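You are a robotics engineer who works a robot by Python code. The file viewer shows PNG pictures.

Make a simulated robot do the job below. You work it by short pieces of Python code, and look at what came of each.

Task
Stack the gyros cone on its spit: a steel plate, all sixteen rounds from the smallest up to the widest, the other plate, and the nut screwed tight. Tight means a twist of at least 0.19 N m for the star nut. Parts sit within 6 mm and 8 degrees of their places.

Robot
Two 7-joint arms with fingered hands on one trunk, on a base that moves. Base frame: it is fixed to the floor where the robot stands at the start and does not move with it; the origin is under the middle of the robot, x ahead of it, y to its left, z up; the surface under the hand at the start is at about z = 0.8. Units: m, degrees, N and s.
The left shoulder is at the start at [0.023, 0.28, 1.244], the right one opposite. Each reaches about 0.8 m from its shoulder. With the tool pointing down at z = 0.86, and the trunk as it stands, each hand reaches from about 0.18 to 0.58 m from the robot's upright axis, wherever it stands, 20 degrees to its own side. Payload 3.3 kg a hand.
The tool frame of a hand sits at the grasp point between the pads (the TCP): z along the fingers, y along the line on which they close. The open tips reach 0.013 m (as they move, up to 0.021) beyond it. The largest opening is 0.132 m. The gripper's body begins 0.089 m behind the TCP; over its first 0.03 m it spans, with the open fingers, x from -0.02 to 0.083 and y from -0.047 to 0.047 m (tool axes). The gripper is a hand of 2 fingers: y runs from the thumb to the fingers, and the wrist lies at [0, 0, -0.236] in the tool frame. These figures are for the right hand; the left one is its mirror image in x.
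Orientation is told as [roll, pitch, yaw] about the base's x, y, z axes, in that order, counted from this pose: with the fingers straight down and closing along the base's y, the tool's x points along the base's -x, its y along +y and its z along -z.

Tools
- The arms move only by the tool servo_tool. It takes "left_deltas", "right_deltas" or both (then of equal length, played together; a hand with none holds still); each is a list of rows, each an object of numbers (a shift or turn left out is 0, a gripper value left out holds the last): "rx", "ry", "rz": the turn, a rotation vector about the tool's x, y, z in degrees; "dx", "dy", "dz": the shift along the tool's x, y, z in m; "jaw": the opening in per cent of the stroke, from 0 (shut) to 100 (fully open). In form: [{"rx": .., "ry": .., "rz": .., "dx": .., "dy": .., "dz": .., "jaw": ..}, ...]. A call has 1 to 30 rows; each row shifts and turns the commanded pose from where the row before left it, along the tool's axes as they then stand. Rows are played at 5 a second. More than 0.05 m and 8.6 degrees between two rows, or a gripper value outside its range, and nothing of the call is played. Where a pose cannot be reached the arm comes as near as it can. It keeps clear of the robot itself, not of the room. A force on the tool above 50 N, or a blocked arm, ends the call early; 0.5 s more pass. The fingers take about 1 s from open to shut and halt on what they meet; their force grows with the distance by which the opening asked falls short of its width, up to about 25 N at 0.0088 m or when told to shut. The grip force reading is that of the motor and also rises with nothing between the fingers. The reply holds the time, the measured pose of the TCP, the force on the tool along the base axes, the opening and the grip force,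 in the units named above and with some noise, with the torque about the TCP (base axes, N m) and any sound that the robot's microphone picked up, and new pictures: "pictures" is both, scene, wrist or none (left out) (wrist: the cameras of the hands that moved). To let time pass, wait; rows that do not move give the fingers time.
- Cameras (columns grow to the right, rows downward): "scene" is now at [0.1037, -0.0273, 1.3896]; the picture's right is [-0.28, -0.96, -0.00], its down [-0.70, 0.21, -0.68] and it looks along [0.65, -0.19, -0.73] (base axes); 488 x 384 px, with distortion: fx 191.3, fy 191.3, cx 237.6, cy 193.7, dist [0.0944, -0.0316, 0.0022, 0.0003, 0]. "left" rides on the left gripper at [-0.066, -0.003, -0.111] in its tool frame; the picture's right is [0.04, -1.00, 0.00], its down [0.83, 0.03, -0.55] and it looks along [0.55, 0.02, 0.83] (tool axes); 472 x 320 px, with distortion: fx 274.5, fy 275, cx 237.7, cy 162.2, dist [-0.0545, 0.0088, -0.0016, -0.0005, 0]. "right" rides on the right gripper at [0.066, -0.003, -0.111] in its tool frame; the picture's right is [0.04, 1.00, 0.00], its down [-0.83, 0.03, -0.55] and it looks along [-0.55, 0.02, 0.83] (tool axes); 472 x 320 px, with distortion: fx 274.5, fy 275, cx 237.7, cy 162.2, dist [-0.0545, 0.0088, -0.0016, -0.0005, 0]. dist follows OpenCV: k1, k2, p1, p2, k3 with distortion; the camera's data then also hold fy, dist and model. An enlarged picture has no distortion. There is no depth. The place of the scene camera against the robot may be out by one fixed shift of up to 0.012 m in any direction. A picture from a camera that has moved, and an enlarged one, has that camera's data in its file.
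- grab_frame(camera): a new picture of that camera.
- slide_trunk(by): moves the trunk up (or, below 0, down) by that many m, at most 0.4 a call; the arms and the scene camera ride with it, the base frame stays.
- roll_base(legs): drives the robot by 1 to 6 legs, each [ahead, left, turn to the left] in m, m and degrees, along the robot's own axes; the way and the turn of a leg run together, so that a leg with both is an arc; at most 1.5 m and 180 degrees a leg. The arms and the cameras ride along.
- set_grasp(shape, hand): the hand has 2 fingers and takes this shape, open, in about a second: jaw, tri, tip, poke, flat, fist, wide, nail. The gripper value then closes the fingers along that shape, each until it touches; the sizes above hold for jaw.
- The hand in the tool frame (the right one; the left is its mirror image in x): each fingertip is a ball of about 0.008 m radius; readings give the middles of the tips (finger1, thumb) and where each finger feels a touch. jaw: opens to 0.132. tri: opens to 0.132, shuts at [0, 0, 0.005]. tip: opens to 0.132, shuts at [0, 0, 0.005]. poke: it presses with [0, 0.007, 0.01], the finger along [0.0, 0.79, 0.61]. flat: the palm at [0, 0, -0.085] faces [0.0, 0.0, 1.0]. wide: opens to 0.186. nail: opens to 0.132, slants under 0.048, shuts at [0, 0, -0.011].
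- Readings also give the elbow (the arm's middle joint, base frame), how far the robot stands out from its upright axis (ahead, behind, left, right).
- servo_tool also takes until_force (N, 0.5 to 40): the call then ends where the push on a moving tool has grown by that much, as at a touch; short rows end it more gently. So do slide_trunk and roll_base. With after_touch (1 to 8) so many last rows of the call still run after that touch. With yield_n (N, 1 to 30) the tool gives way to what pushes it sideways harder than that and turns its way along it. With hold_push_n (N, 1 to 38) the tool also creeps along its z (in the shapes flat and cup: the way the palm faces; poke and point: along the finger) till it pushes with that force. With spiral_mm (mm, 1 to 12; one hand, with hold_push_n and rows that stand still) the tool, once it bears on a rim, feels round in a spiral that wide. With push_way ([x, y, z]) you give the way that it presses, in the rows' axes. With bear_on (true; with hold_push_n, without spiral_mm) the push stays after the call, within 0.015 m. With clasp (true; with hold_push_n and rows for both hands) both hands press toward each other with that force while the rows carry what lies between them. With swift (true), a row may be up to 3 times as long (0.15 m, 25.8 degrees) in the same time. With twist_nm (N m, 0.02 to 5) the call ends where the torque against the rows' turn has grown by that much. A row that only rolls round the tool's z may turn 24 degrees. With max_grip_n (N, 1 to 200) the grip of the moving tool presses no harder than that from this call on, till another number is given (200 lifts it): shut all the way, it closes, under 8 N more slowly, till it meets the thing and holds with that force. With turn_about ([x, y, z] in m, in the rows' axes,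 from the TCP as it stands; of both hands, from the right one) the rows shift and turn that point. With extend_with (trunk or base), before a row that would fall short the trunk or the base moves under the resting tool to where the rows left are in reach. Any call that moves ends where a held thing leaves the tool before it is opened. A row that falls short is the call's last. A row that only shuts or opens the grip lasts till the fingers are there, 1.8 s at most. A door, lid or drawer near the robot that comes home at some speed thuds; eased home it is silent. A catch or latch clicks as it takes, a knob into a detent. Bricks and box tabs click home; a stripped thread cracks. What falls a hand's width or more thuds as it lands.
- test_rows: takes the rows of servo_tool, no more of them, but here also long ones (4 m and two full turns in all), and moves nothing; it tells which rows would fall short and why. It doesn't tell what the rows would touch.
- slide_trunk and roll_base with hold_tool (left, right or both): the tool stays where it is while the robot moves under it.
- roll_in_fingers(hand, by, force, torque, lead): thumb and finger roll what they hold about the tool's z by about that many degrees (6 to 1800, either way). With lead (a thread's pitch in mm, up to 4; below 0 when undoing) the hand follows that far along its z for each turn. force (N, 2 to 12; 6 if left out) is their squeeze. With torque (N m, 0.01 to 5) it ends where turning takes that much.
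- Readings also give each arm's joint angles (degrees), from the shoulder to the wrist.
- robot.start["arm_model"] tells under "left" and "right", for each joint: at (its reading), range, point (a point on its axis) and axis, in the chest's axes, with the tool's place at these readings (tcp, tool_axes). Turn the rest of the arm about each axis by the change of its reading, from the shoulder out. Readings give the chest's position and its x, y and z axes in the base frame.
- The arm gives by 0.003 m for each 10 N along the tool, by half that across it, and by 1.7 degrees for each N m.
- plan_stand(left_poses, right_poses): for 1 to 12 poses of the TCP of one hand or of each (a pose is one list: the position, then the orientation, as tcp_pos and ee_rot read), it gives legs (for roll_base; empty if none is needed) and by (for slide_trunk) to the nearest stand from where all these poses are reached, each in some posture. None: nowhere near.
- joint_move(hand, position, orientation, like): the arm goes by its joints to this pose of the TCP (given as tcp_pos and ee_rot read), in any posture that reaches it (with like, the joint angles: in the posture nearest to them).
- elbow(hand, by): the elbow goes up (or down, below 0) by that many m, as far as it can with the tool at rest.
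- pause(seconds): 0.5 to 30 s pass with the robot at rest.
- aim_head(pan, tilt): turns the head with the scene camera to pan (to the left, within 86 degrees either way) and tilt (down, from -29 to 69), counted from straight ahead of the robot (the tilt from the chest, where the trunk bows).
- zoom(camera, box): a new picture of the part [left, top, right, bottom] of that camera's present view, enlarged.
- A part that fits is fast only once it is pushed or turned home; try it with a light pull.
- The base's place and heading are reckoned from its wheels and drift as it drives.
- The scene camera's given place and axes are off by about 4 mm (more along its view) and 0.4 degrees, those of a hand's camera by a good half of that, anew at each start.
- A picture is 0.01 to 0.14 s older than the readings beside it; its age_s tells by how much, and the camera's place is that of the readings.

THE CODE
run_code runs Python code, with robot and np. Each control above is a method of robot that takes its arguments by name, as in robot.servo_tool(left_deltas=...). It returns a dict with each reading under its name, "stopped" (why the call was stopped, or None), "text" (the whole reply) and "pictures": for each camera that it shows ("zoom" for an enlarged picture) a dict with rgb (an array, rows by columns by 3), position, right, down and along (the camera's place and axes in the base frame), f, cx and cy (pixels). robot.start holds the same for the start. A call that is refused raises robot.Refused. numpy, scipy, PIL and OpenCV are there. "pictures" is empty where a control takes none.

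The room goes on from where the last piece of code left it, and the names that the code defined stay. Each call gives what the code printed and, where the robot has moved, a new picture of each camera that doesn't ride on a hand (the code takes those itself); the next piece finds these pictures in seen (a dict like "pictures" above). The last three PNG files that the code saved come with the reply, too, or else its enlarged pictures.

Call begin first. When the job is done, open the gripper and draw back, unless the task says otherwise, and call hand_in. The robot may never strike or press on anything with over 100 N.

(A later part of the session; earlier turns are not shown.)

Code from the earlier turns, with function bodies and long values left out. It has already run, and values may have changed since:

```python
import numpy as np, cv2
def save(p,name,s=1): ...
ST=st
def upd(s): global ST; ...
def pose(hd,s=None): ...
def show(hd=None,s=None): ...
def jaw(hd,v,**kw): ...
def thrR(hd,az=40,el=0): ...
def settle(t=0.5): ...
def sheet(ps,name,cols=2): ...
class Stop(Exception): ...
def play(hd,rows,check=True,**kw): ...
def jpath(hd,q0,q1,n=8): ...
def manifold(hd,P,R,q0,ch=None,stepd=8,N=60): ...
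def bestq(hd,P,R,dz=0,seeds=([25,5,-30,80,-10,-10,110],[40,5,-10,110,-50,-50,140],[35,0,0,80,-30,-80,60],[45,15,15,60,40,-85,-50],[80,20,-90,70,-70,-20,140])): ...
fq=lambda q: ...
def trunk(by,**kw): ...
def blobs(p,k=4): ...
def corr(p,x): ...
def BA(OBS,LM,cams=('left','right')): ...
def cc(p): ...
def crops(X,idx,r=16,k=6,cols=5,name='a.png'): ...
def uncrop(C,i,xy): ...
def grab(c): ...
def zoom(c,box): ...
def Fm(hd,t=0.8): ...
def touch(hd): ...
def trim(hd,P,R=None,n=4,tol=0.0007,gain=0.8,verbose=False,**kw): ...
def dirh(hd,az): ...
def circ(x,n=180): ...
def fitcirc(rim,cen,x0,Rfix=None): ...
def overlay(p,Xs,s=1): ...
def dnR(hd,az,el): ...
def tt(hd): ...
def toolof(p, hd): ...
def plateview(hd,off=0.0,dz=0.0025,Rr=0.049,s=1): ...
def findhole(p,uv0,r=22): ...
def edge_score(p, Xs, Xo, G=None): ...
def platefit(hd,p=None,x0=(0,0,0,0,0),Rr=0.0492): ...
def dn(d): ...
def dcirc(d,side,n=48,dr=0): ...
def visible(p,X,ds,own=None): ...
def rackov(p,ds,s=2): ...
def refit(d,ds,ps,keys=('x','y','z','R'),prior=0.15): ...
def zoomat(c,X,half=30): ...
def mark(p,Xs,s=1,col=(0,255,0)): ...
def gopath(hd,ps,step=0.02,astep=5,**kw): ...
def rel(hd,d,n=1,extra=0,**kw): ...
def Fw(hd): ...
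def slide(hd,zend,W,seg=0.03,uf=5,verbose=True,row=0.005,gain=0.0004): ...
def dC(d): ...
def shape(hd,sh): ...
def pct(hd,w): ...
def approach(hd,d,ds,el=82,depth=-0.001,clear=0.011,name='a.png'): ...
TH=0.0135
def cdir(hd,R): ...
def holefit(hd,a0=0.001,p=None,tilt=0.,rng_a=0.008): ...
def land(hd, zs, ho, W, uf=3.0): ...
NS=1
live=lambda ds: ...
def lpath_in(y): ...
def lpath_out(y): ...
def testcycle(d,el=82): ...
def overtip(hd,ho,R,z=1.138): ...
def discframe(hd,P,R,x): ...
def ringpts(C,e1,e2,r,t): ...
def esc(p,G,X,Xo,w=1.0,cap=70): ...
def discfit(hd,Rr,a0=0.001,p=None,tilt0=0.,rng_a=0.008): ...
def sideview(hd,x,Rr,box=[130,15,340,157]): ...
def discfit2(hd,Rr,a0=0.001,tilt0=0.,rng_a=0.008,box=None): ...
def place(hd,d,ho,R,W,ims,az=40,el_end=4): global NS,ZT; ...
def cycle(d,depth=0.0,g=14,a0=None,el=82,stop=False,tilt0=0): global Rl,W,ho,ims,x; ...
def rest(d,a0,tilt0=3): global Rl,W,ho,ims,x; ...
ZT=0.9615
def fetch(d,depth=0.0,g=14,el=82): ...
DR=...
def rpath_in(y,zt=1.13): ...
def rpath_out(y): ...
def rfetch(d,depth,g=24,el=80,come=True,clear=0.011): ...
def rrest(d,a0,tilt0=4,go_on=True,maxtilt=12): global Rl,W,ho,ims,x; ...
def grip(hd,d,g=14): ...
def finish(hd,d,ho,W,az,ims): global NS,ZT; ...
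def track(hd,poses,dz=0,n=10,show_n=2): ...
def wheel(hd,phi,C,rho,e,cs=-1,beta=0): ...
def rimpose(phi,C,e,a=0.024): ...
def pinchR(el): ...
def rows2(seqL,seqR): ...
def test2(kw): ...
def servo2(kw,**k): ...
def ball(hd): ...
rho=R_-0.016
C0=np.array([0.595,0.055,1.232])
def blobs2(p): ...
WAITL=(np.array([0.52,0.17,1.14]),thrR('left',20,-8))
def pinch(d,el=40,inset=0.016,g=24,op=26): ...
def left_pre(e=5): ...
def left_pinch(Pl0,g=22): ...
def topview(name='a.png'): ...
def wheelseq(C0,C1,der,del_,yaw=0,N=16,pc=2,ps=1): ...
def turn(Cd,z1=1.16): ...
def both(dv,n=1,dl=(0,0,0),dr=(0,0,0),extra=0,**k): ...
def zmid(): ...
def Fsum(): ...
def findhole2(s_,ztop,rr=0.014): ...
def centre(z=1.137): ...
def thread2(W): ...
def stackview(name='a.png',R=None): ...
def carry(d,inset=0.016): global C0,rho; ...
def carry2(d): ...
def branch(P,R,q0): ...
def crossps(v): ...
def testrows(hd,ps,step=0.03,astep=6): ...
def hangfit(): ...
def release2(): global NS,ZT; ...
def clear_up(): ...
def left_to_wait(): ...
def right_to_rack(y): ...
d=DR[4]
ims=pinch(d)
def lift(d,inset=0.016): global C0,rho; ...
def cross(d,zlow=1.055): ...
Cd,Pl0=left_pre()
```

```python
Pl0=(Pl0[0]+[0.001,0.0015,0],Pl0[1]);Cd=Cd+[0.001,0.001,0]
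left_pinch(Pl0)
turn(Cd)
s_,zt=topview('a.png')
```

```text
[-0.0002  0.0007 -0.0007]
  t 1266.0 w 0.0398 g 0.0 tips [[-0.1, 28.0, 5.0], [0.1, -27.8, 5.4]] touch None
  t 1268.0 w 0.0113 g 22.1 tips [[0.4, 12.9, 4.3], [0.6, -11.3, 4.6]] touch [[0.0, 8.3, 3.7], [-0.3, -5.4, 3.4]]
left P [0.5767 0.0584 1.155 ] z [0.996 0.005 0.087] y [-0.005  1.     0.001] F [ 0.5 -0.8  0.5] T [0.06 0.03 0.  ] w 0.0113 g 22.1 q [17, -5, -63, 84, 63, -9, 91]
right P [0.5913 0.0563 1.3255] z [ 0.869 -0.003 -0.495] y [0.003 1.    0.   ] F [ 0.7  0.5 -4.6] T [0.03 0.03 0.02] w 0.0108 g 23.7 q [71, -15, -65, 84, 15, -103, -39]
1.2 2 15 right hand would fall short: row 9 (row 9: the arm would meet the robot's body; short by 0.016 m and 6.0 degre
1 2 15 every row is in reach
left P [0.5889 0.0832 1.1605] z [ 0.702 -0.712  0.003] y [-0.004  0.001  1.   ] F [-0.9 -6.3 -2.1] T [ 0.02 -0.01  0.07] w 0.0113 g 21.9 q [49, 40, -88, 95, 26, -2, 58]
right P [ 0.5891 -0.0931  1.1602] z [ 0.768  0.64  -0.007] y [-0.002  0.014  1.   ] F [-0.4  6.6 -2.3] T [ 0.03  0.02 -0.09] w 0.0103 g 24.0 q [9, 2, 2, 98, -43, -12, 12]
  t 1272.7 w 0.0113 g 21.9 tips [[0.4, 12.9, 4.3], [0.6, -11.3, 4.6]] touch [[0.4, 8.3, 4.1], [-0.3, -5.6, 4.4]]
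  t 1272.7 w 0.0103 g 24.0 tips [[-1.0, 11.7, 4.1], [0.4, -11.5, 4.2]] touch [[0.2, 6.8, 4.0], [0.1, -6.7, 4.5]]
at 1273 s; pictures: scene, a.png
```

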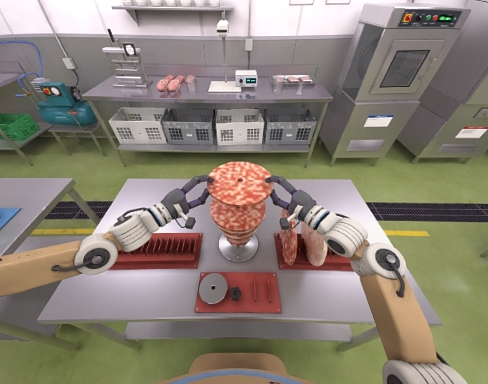

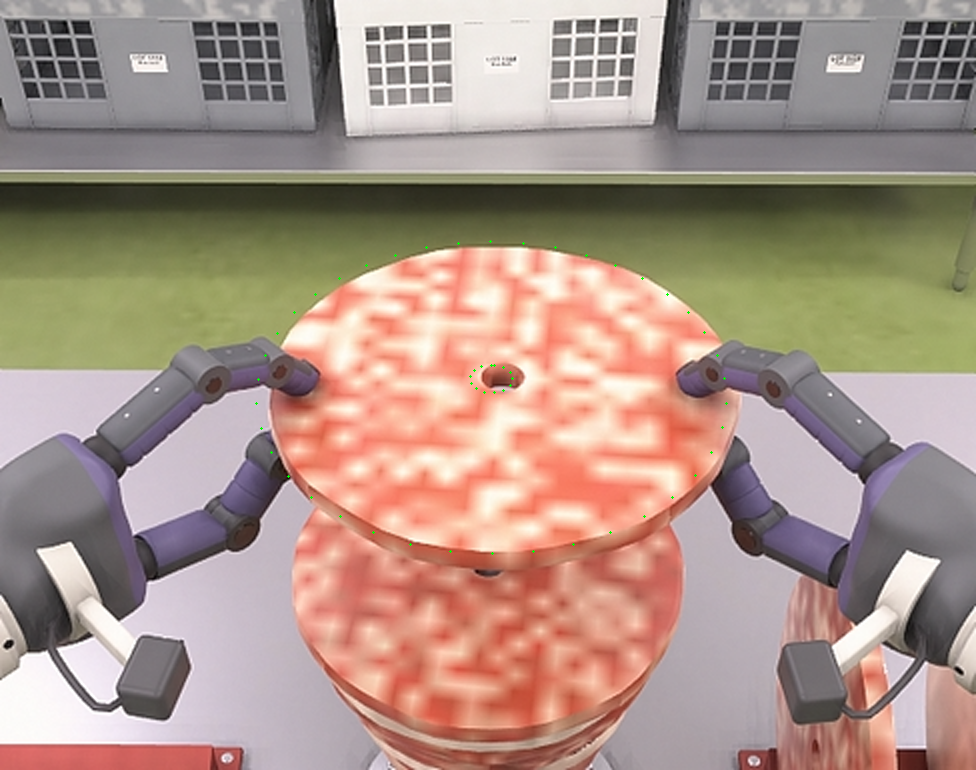

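```python
W=1050*np.pi*d['R']**2*TH*9.81;print(W)
ims=centre();r=thread2(W);print(r);show()
s_,zt=topview('a.png');save(grab('right')['rgb'],'b.png')
```

```text
4.368596642320726
hole off 0.0015 -0.005 score 8.88
hole off -0.0005 -0.0 score 8.5
1.1144 [ 3.8 -1.   1.2] stopped in row 7 (right hand): the force on the to
1.0829 [-0.9 -1.4  1. ] 
end
left P [0.589  0.087  1.0829] z [ 0.706 -0.708  0.005] y [-0.004  0.004  1.   ] F [-0.2  1.5 -2. ] T [0.01 0.02 0.08] w 0.0113 g 22.2 q [41, 33, -87, 78, 30, 10, 56]
right P [ 0.5854 -0.0857  1.083 ] z [ 0.772  0.636 -0.009] y [-0.001  0.015  1.   ] F [-0.8 -2.9 -1.4] T [-0.01  0.07 -0.06] w 0.0103 g 23.7 q [8, 1, -1, 83, -39, 0, 0]
at 1277 s; pictures: scene, a.png, b.png
```

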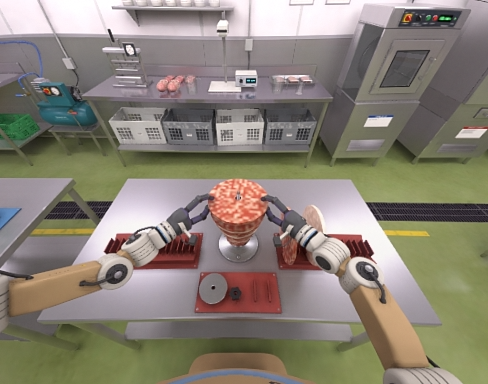

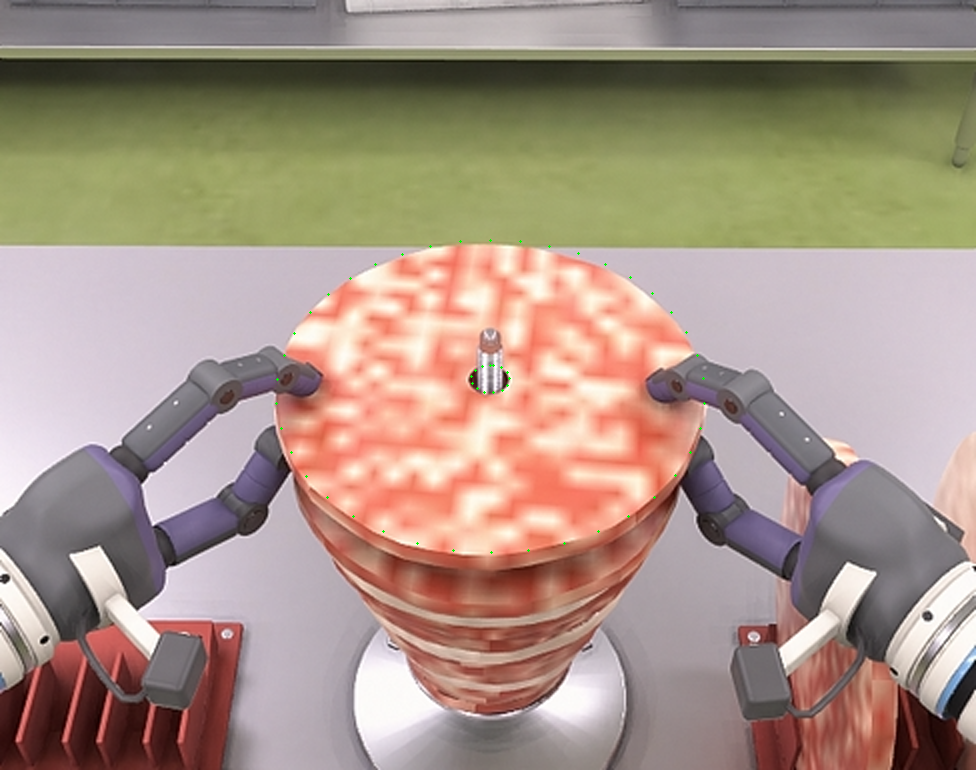

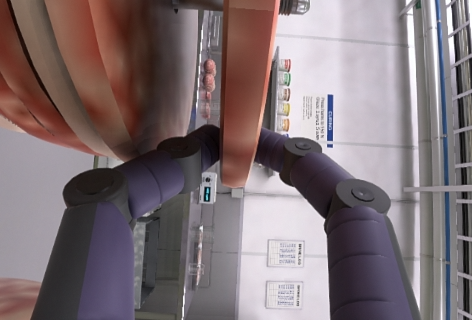

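```python
release2();print(NS,ZT)
stackview();sheet([grab('left'),grab('right')],'b.png');show()
```

```text
[-0.4 -1.3 -1.4] 0.0164 0.0168
[-0.2 -1.  -2.7] [-0.1 -0.2 -2.2]  []
[-0.5 -1.1 -2.1] [-0.5  1.1 -2.2]  []
[-0.6 -0.7  0.1] [-0.6  0.5 -1.8]  []
[-0.1  0.7 -0.3] [-0.4  1.  -0.1]  []
14 1.0560000000000003
left P [0.5785 0.1189 1.0786] z [ 0.707 -0.707  0.007] y [-0.005  0.005  1.   ] F [-0.1  0.7 -0.3] T [ 0.01  0.02 -0.02] w 0.0171 g 0.0 q [39, 38, -86, 80, 31, 14, 57]
right P [ 0.5733 -0.118   1.0789] z [ 0.771  0.637 -0.012] y [-0.001  0.02   1.   ] F [-0.4  1.  -0.1] T [0.01 0.   0.01] w 0.0163 g 0.1 q [6, 5, 1, 85, -41, 3, 3]
at 1283 s; pictures: scene, a.png, b.png
```

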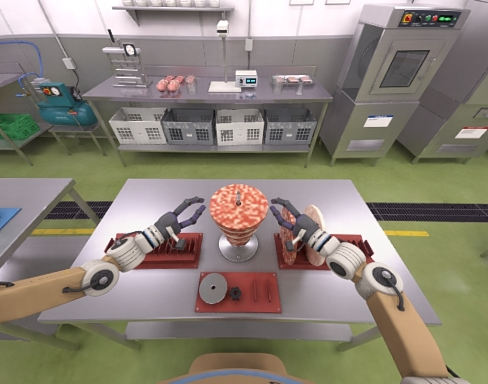

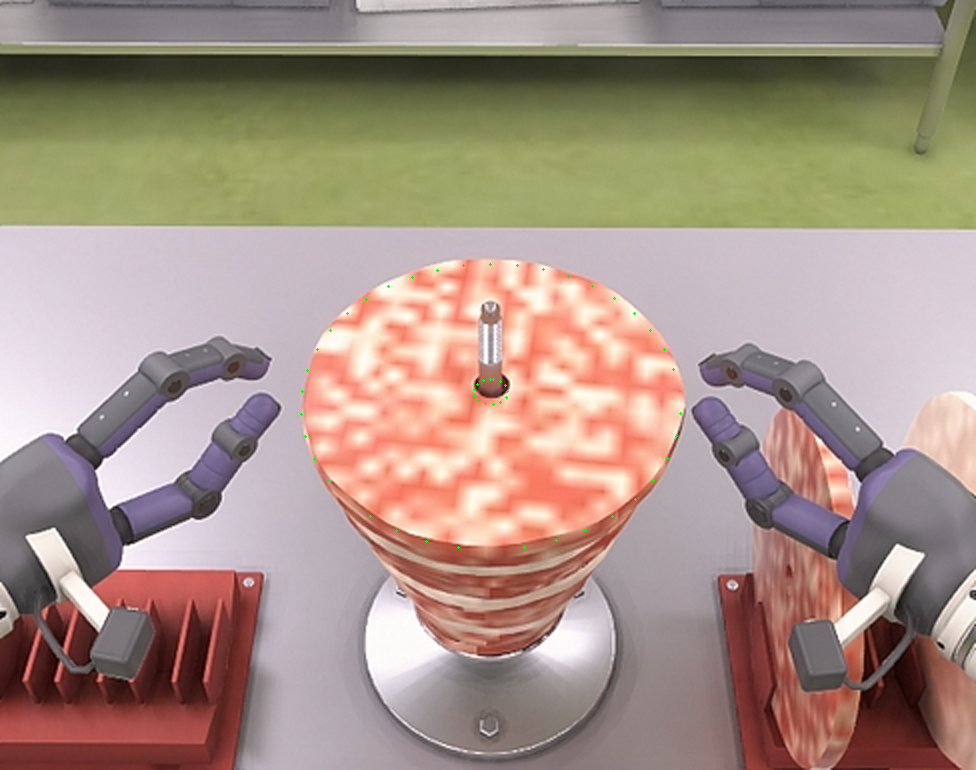

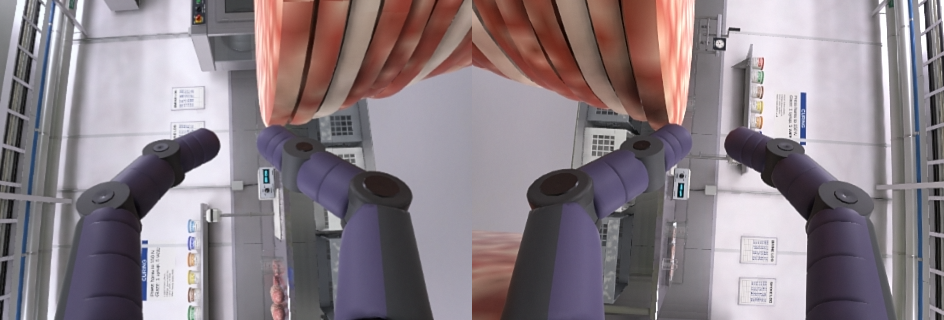

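```python
ZT=1.058
clear_up();d=DR[7];d['y']=-0.186
left_to_wait()
P,R=pose('right');gopath('right',[([0.55,-0.17,1.18],R),([0.56,-0.2,1.14],pinchR(40))],step=0.035,astep=8);show()
ims=pinch(d)
save(np.hstack([ims[0],ims[1],ims[2]['rgb']]),'a.png')
```

```text
None
left P [0.5191 0.1823 1.1604] z [ 0.93  -0.341  0.136] y [0.343 0.939 0.004] F [ 0.2  0.1 -0.2] T [0.02 0.01 0.01] w 0.0384 g 0.2 q [19, 43, -77, 113, 55, -7, 117]
right P [ 0.5642 -0.199   1.1421] z [ 0.773  0.003 -0.635] y [-0.003  1.     0.002] F [ 0.2 -0.4 -0.1] T [ 0.04 -0.02  0.  ] w 0.0336 g 0.1 q [80, 32, -86, 116, -84, -58, 79]
[ 0.     -0.0008  0.0008]
  t 1299.1 w 0.0336 g 0.0 tips [[0.5, 25.1, 4.9], [0.3, -26.6, 4.8]] touch None
  t 1300.9 w 0.0108 g 24.0 tips [[0.5, 10.7, 4.3], [0.2, -11.8, 3.6]] touch [[0.3, 5.0, 3.9], [0.3, -7.2, 3.8]]
right P [ 0.5645 -0.1867  1.0117] z [ 0.767  0.005 -0.641] y [-0.001  1.     0.007] F [ 2.3 -0.3 -0.6] T [0.02 0.   0.02] w 0.0108 g 24.0 q [74, 29, -115, 102, -24, -64, 44]
at 1301 s; pictures: scene, a.png
```

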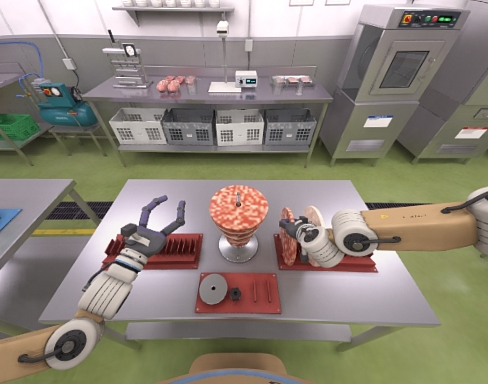

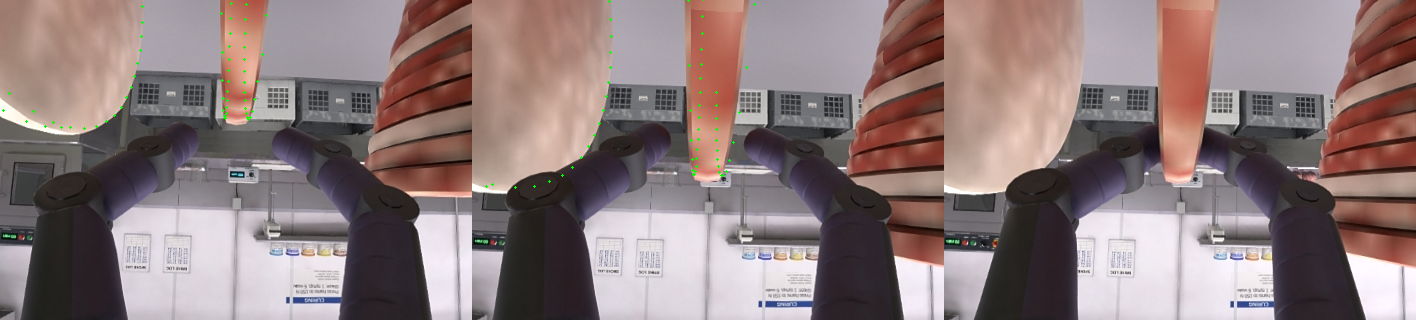

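```python
lift(d);show('right');print(ST['right_elbow'])
P,R=pose('right')
for q in branch(P,R,np.array(ST['right_joint angles'],float))[::3]: print(np.round(q).astype(int).tolist())
upd(robot.elbow(hand='right',by=-0.12));show('right');print(ST['right_elbow'])
cross(d,zlow=1.075)
```

```text
[-0.3113  0.1325 -4.63  ]
  t 1303.9 w 0.0108 g 24.5 tips [[0.5, 10.7, 4.3], [0.2, -11.8, 3.6]] touch [[0.3, 6.4, 3.8], [0.1, -6.9, 4.6]]
right P [ 0.5654 -0.1867  1.0724] z [ 0.766  0.006 -0.643] y [-0.001  1.     0.008] F [-0.2 -0.1 -4.5] T [ 0.03 -0.01  0.01] w 0.0108 g 24.5 q [74, 32, -96, 109, -55, -65, 58]
[0.2565, -0.5913, 1.3286]
[9, -19, -13, 109, 50, -60, -138]
[11, -6, -25, 108, 52, -65, -122]
[14, 5, -34, 109, 48, -69, -105]
[18, 14, -42, 109, 40, -72, -86]
[21, 21, -46, 110, 28, -74, -68]
[24, 25, -48, 111, 13, -75, -49]
[28, 29, -50, 111, -2, -75, -32]
[33, 32, -53, 111, -17, -75, -14]
[40, 33, -58, 110, -31, -74, 3]
[49, 35, -66, 109, -42, -72, 21]
[59, 35, -78, 109, -49, -69, 37]
[71, 33, -92, 108, -51, -65, 51]
[82, 29, -108, 108, -51, -61, 65]
[93, 23, -123, 109, -48, -57, 77]
[102, 14, -138, 109, -43, -53, 89]
right P [ 0.5652 -0.1867  1.0726] z [ 0.765  0.004 -0.644] y [0.001 1.    0.008] F [-0.6 -0.3 -5.3] T [ 0.02 -0.01 -0.02] w 0.0107 g 24.0 q [38, 33, -56, 111, -28, -75, 0]
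[0.1792, -0.5859, 1.2126]
0 17 every row is in reach
  t 1311.2 w 0.0106 g 24.5 tips [[0.5, 10.7, 4.3], [0.2, -11.8, 3.6]] touch [[0.1, 7.5, 3.9], [0.1, -7.3, 4.2]]
right P [0.5922 0.0548 1.3263] z [ 0.865  0.002 -0.502] y [-0.002  1.     0.   ] F [-0.5 -0.5 -5.3] T [-0.02  0.06  0.02] w 0.0106 g 24.5 q [68, -15, -56, 85, -9, -102, -23]
at 1311 s; pictures: scene
```

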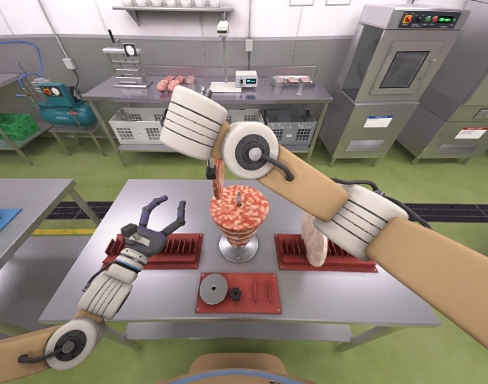

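```python
def left_pre(e=5):
    P,R=pose('right');B=ball('right');nn=R[:,1];dn_=-np.array([0,0,1.])+nn*nn[2];dn_/=np.linalg.norm(dn_);Cd=B+rho*dn_
    Pl0=wheel('left',0,Cd,rho,e,beta=10)
    gopath('left',[([0.49,0.12,1.15],thrR('left',18,-8)),(Pl0[0]-0.065*Pl0[1][:,2],Pl0[1])],step=0.03,astep=7);jaw('left',32,max_grip_n=200) if abs(ST['left_gripper_width']-0.042)>0.006 else None
    return Cd,Pl0
Cd,Pl0=left_pre();print(Cd);e=hangfit()
```

```text
[0.5965 0.0548 1.2358]
4.997217178344727 {'x': 0.004, 'y': -0.002, 'z': 0.0, 'R': 0.0, 'lean': 0.5}
at 1313 s; pictures: scene, a.png
```

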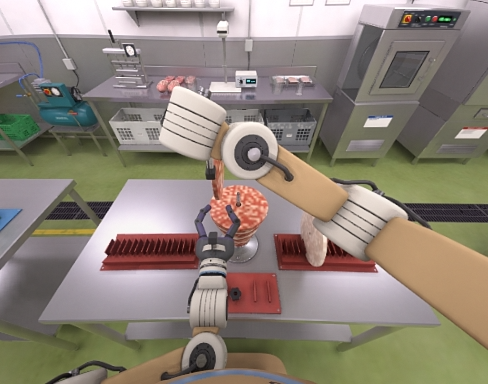

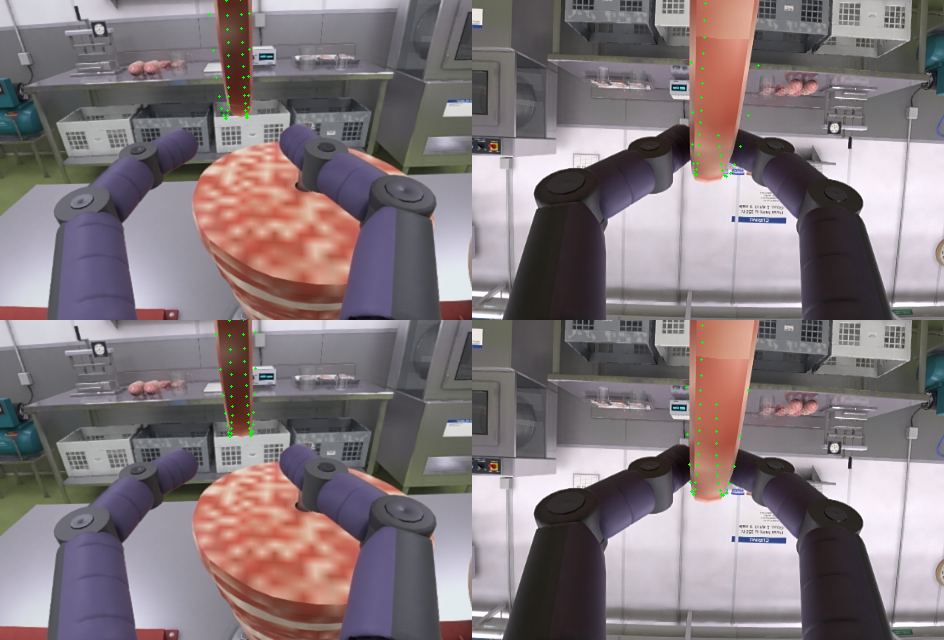

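```python
Pl0=(Pl0[0]+[0.001,-0.0005,0],Pl0[1]);Cd=Cd+[0.001,-0.0005,0]
left_pinch(Pl0)
turn(Cd)
s_,zt=topview('a.png')
```

```text
[-0.0022  0.0016  0.0009]
  t 1318.4 w 0.0385 g 0.1 tips [[-0.7, 28.1, 4.3], [-0.3, -27.4, 5.3]] touch None
  t 1320.3 w 0.0082 g 21.8 tips [[0.5, 14.8, 5.7], [-0.5, -10.0, 3.9]] touch [[0.3, 9.5, 4.9], [-0.7, -3.2, 3.6]]
left P [0.5754 0.0558 1.1494] z [0.996 0.002 0.091] y [-0.002  1.    -0.002] F [-0.5 -0.3  1.4] T [-0.01  0.01 -0.01] w 0.0082 g 21.8 q [17, -5, -65, 80, 64, -8, 94]
right P [0.5918 0.0542 1.3272] z [ 0.865  0.    -0.502] y [0.    1.    0.001] F [-0.1  1.  -5. ] T [0.07 0.04 0.  ] w 0.0106 g 24.4 q [68, -15, -56, 85, -9, -102, -23]
1.2 2 15 right hand would fall short: row 9 (row 9: the arm would meet the robot's body; short by 0.012 m and 5.0 degre
1 2 15 right hand would fall short: row 9 (row 9: the arm would meet the robot's body; short by 0.013 m and 5.0 degre
1 3 12 every row is in reach
left P [0.588  0.0869 1.1601] z [ 0.703 -0.711 -0.005] y [ 0.004 -0.004  1.   ] F [ 0.3 -1.2 -1.8] T [-0.01 -0.    0.11] w 0.0082 g 22.9 q [51, 41, -91, 95, 27, -1, 59]
right P [ 0.5859 -0.0942  1.159 ] z [0.8   0.6   0.003] y [-0.007  0.003  1.   ] F [ 0.   1.3 -2.6] T [ 0.03  0.08 -0.07] w 0.0103 g 24.3 q [7, -4, 5, 98, -42, -14, 6]
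  t 1324.4 w 0.0082 g 22.9 tips [[0.1, 12.4, 5.2], [-0.5, -10.0, 3.9]] touch [[0.5, 9.1, 5.1], [0.4, -5.0, 5.3]]
  t 1324.4 w 0.0103 g 24.3 tips [[0.5, 10.7, 4.3], [0.2, -11.8, 3.6]] touch [[-0.9, 6.6, 4.4], [0.5, -6.7, 4.0]]
at 1324 s; pictures: scene, a.png
```

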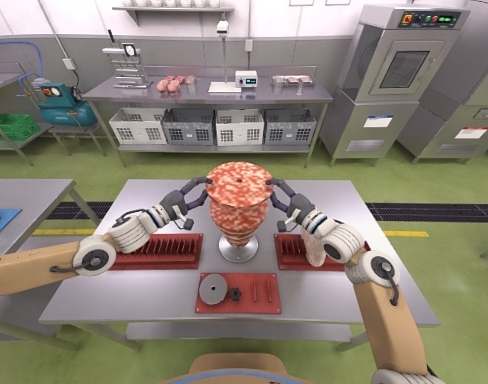

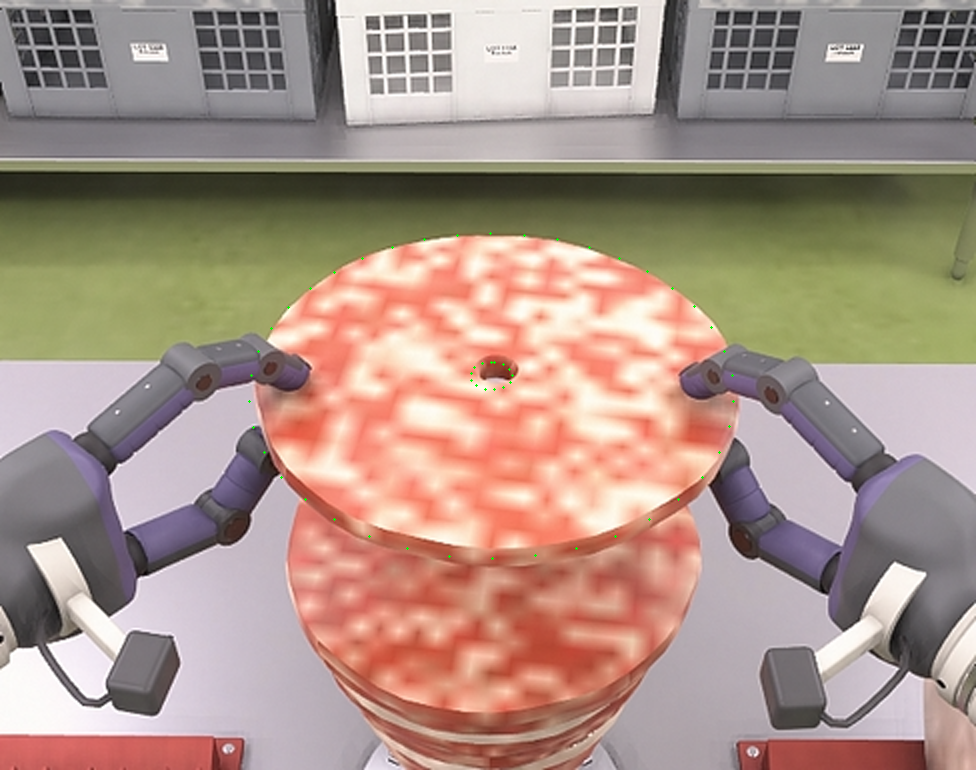

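```python
W=1050*np.pi*d['R']**2*TH*9.81;print(W)
ims=centre();r=thread2(W);print(r);show()
s_,zt=topview('a.png');sheet([grab('left'),grab('right')],'b.png')
```

```text
4.725074128334096
hole off 0.0045 -0.003 score 8.07
hole off -0.001 0.001 score 8.61
1.0991 [4.3 0.1 1.6] 
end
left P [0.583  0.0906 1.1009] z [ 0.703 -0.711 -0.005] y [ 0.004 -0.004  1.   ] F [ 1.5 -0.4 -1.9] T [-0.03 -0.02  0.06] w 0.0082 g 21.8 q [44, 36, -92, 83, 32, 7, 58]
right P [ 0.5804 -0.0915  1.0974] z [0.801 0.599 0.003] y [-0.008  0.005  1.   ] F [ 2.7  0.5 -1.2] T [ 0.04  0.02 -0.06] w 0.0102 g 24.0 q [5, -3, 4, 87, -40, -3, -2]
at 1328 s; pictures: scene, a.png, b.png
```

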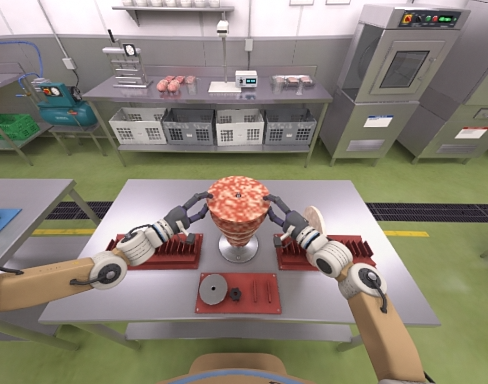

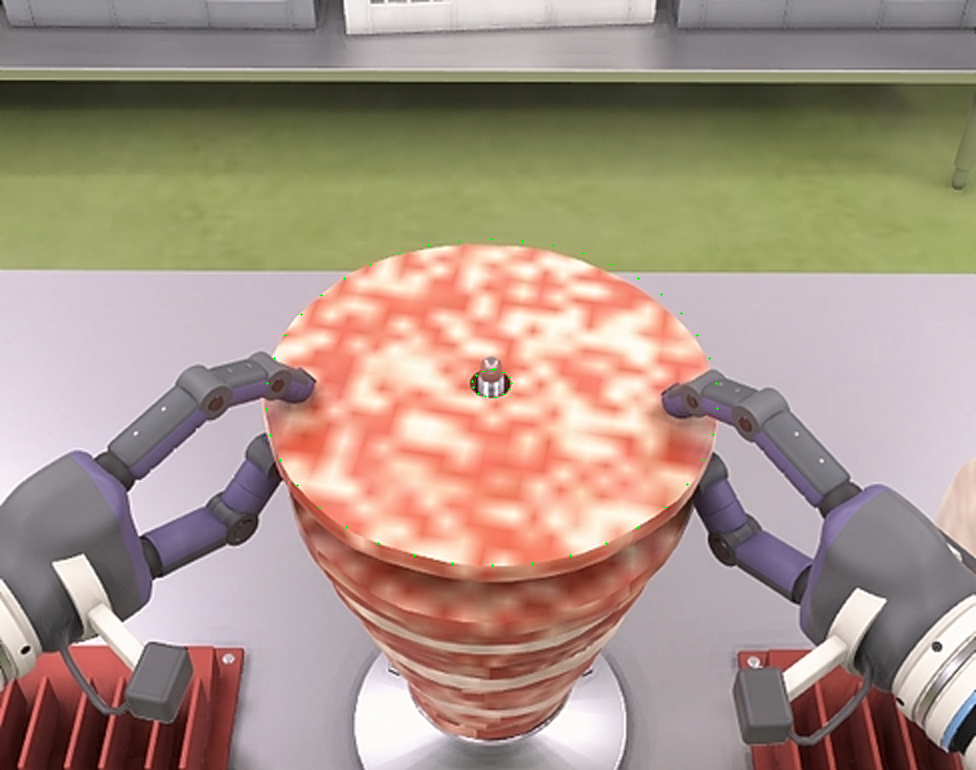

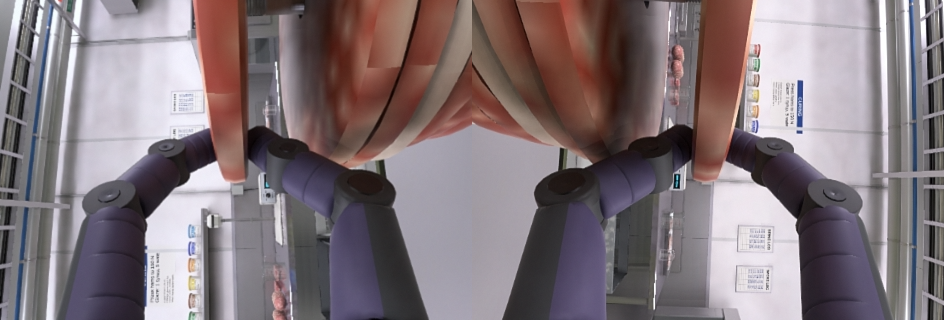

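```python
both([0.0015,0,0],n=1,extra=1);print(Fsum().round(1))
release2();print(NS,ZT)
stackview();sheet([grab('left'),grab('right')],'b.png');show()
```

```text
[ 1.5  0.4 -3.5]
[ 0.4 -1.2 -2.1] 0.0167 0.0175
[ 0.2 -1.  -1.8] [-1.2  2.7 -2.1]  []
[ 0.3 -0.1 -2.7] [-0.4  0.7 -1.6]  []
[ 0.5 -0.3 -0.9] [ 0.  -0.6  0.1]  []
[ 0.6  0.3 -0.8] [0.1 0.  0.2]  []
15 1.0715000000000001
left P [0.5721 0.1251 1.0973] z [ 0.701 -0.713 -0.003] y [ 0.005 -0.     1.   ] F [ 0.6  0.3 -0.8] T [ 0.03  0.03 -0.01] w 0.0176 g 0.1 q [43, 41, -92, 84, 33, 10, 59]
right P [ 0.5676 -0.1222  1.0927] z [ 0.798  0.603 -0.002] y [-0.002  0.005  1.   ] F [0.1 0.  0.2] T [-0.01 -0.01  0.04] w 0.0173 g 0.1 q [3, 1, 6, 89, -43, -1, 2]
at 1335 s; pictures: scene, a.png, b.png
```

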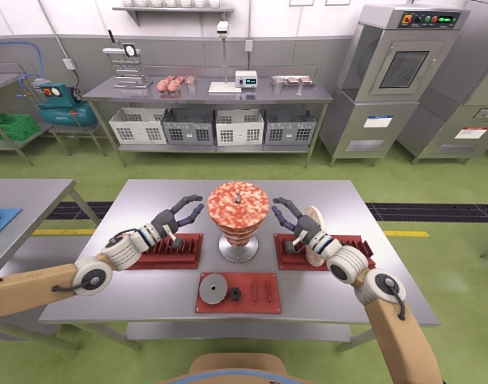

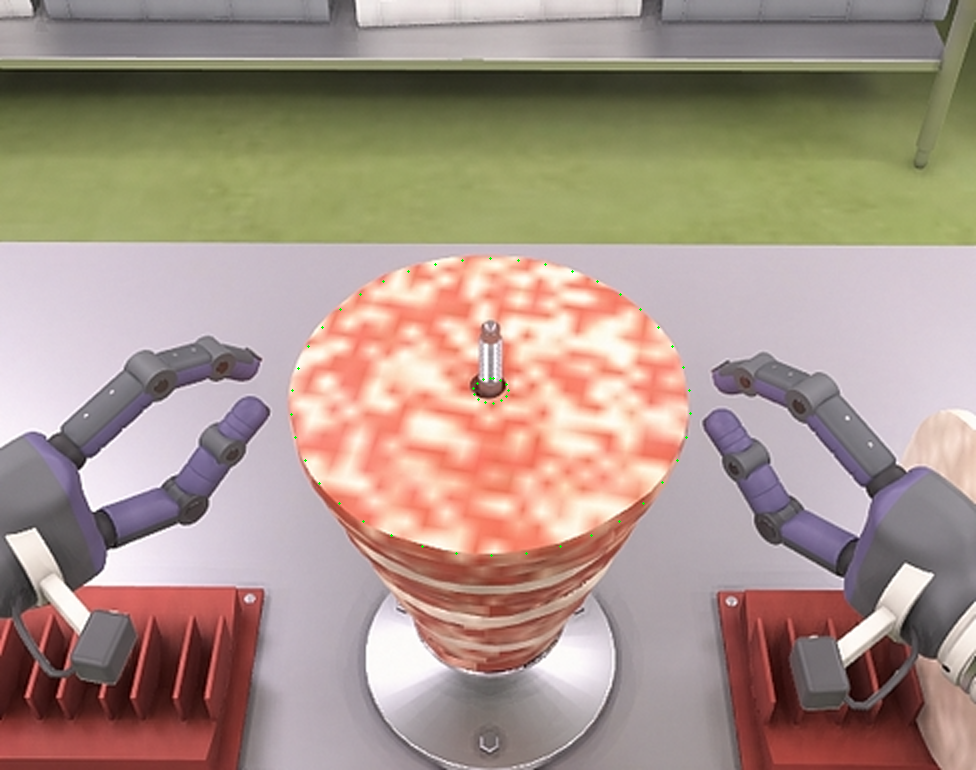

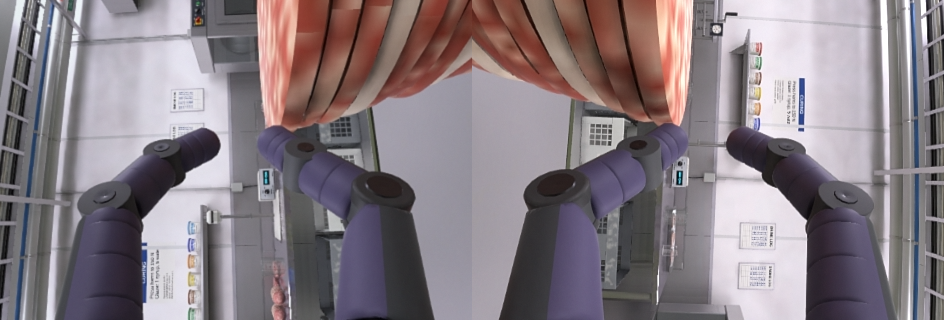

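```python
ZT=1.072
clear_up();d=DR[5];d['y']=-0.2795
left_to_wait();right_to_rack(d['y']);show()
ims=pinch(d)
save(np.hstack([ims[0],ims[1],ims[2]['rgb']]),'a.png')
```

```text
None
left P [0.5184 0.1794 1.1625] z [ 0.932 -0.336  0.139] y [0.338 0.941 0.007] F [ 0.1 -0.1  0.2] T [0.01 0.01 0.03] w 0.0401 g 0.0 q [22, 43, -81, 112, 58, -7, 118]
right P [ 0.5598 -0.2786  1.1284] z [ 0.768  0.    -0.64 ] y [0.    1.    0.001] F [-0.1 -0.3  0.1] T [-0.03 -0.02  0.02] w 0.0336 g 0.2 q [36, 38, -29, 119, -80, -65, 30]
[-0.      0.0011  0.0007]
  t 1349.5 w 0.0336 g 0.1 tips [[0.4, 25.0, 5.6], [0.1, -24.8, 4.5]] touch None
  t 1351.3 w 0.0105 g 23.9 tips [[-0.4, 10.7, 4.8], [-0.5, -12.1, 3.9]] touch [[0.4, 6.1, 4.9], [-0.1, -7.4, 4.1]]
right P [ 0.5624 -0.279   1.0177] z [ 0.767  0.    -0.641] y [-0.003  1.    -0.003] F [ 1.3 -0.2 -0.5] T [-0.02  0.01  0.01] w 0.0105 g 23.9 q [27, 45, -54, 107, -5, -57, -20]
at 1351 s; pictures: scene, a.png
```

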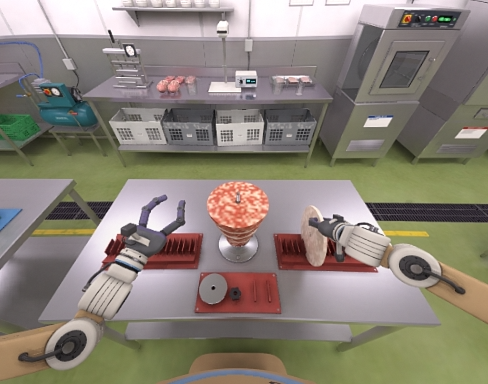

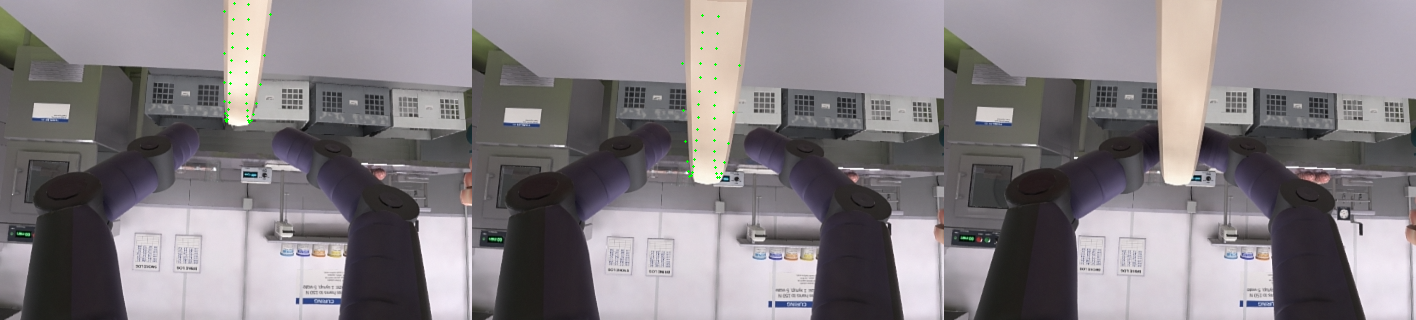

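```python
lift(d);C0[2]=1.238;cross(d,zlow=1.04)
Cd,Pl0=left_pre();print(Cd);e=hangfit()
```

```text
[-0.2967 -0.1499 -4.86  ]
  t 1354.2 w 0.0105 g 23.5 tips [[-0.1, 11.1, 3.8], [-0.5, -12.1, 3.9]] touch [[0.4, 5.4, 3.8], [-0.2, -7.0, 4.0]]
0 19 every row is in reach
  t 1361.7 w 0.0105 g 24.3 tips [[-0.4, 11.3, 3.8], [-0.5, -12.1, 3.9]] touch [[0.1, 7.0, 4.5], [0.4, -6.4, 4.6]]
right P [0.592  0.0549 1.3357] z [ 0.864 -0.003 -0.503] y [ 0.003  1.    -0.001] F [ 0.8  0.2 -4.6] T [ 0.02  0.04 -0.01] w 0.0105 g 24.3 q [69, -16, -56, 85, -7, -103, -26]
[0.5963 0.0548 1.2412]
5.85152530670166 {'x': 0.007, 'y': -0.0025, 'z': -0.0, 'R': 0.0, 'lean': 0.0}
at 1363 s; pictures: scene, a.png
```

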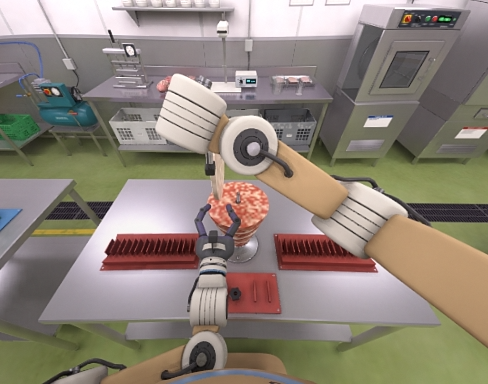

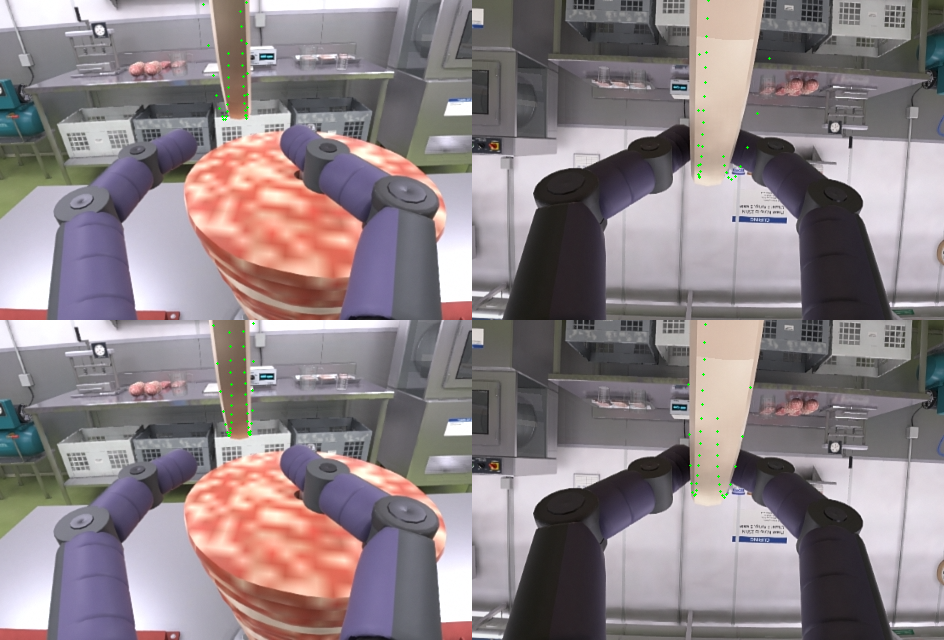

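```python
Pl0=(Pl0[0]+[0.001,-0.001,0],Pl0[1]);Cd=Cd+[0.001,-0.001,0]
left_pinch(Pl0)
turn(Cd,z1=1.163)
s_,zt=topview('a.png')
```

```text
[-0.0004 -0.0001 -0.0002]
  t 1367.0 w 0.0401 g 0.0 tips [[0.0, 28.6, 4.7], [0.2, -29.7, 3.8]] touch None
  t 1369.2 w 0.008 g 22.1 tips [[-0.4, 11.4, 4.7], [-1.0, -11.4, 4.1]] touch [[-0.5, 5.5, 5.3], [0.1, -7.7, 3.8]]
left P [0.576  0.0536 1.1501] z [0.996 0.    0.085] y [ 0.     1.    -0.003] F [ 0.5 -0.1 -0.1] T [-0.02  0.03  0.01] w 0.008 g 22.1 q [18, -5, -65, 81, 65, -9, 94]
right P [0.5918 0.0536 1.3357] z [ 0.863  0.    -0.505] y [0.    1.    0.001] F [ 0.9  0.8 -4.6] T [0.01 0.03 0.01] w 0.0105 g 24.3 q [69, -16, -56, 85, -7, -103, -26]
1.2 2 15 right hand would fall short: row 9 (row 9: the arm would meet the robot's body; short by 0.015 m and 5.0 degre
1 2 15 every row is in reach
left P [0.5866 0.0919 1.1627] z [ 0.712 -0.702 -0.002] y [0.002 0.    1.   ] F [ 0.4  1.  -3.2] T [0.03 0.04 0.17] w 0.008 g 21.5 q [50, 42, -91, 96, 28, -2, 58]
right P [ 0.5842 -0.0964  1.1617] z [ 0.769  0.639 -0.   ] y [-0.007  0.008  1.   ] F [-1.1 -0.6 -2.8] T [ 0.02  0.01 -0.07] w 0.011 g 24.0 q [9, -1, 5, 97, -46, -12, 10]
  t 1373.7 w 0.008 g 21.5 tips [[-0.4, 11.4, 4.7], [-1.0, -11.4, 4.1]] touch [[0.4, 5.9, 4.7], [0.4, -7.2, 3.7]]
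  t 1373.7 w 0.011 g 24.0 tips [[-0.4, 11.3, 3.8], [-0.2, -11.8, 3.1]] touch [[-0.1, 6.9, 3.9], [0.3, -6.4, 3.4]]
at 1374 s; pictures: scene, a.png
```

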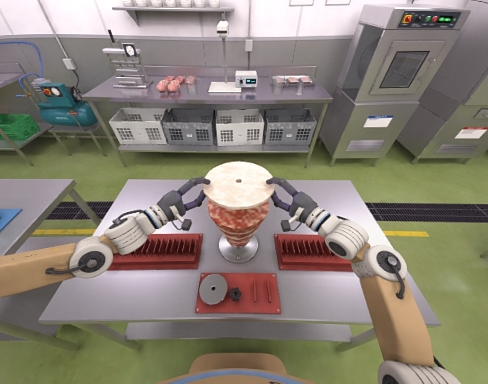

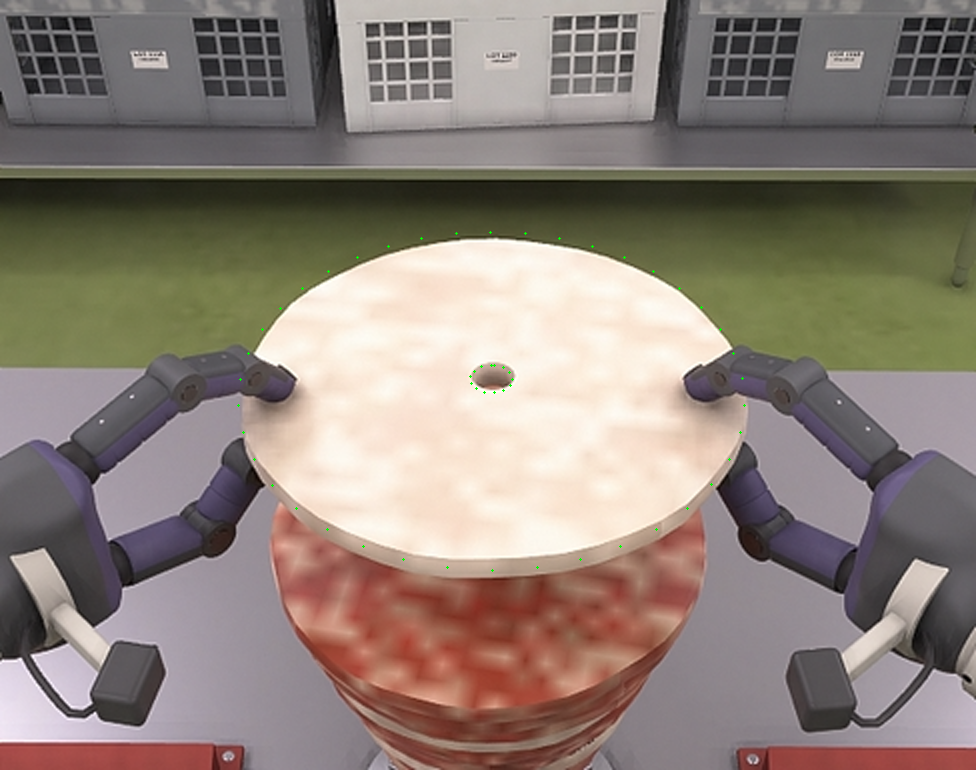

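```python
W=1050*np.pi*d['R']**2*TH*9.81;print(W)
ims=centre();r=thread2(W);print(r);show()
s_,zt=topview('a.png');sheet([grab('left'),grab('right')],'b.png')
```

```text
5.0955311236028935
hole off 0.002 -0.001 score 9.34
hole off -0.0 -0.0 score 9.45
1.1145 [ 1.1 -0.8  0.5] 
end
left P [0.5833 0.0931 1.1138] z [ 0.711 -0.703  0.002] y [-0.     0.002  1.   ] F [ 0.7  0.8 -1.7] T [0.01 0.02 0.12] w 0.008 g 21.5 q [46, 37, -93, 86, 33, 4, 58]
right P [ 0.5825 -0.0975  1.1151] z [ 0.769  0.639 -0.002] y [-0.006  0.011  1.   ] F [ 0.4 -1.6 -2.9] T [ 0.    0.03 -0.11] w 0.011 g 24.5 q [7, 0, 4, 88, -44, -4, 3]
at 1376 s; pictures: scene, a.png, b.png
```

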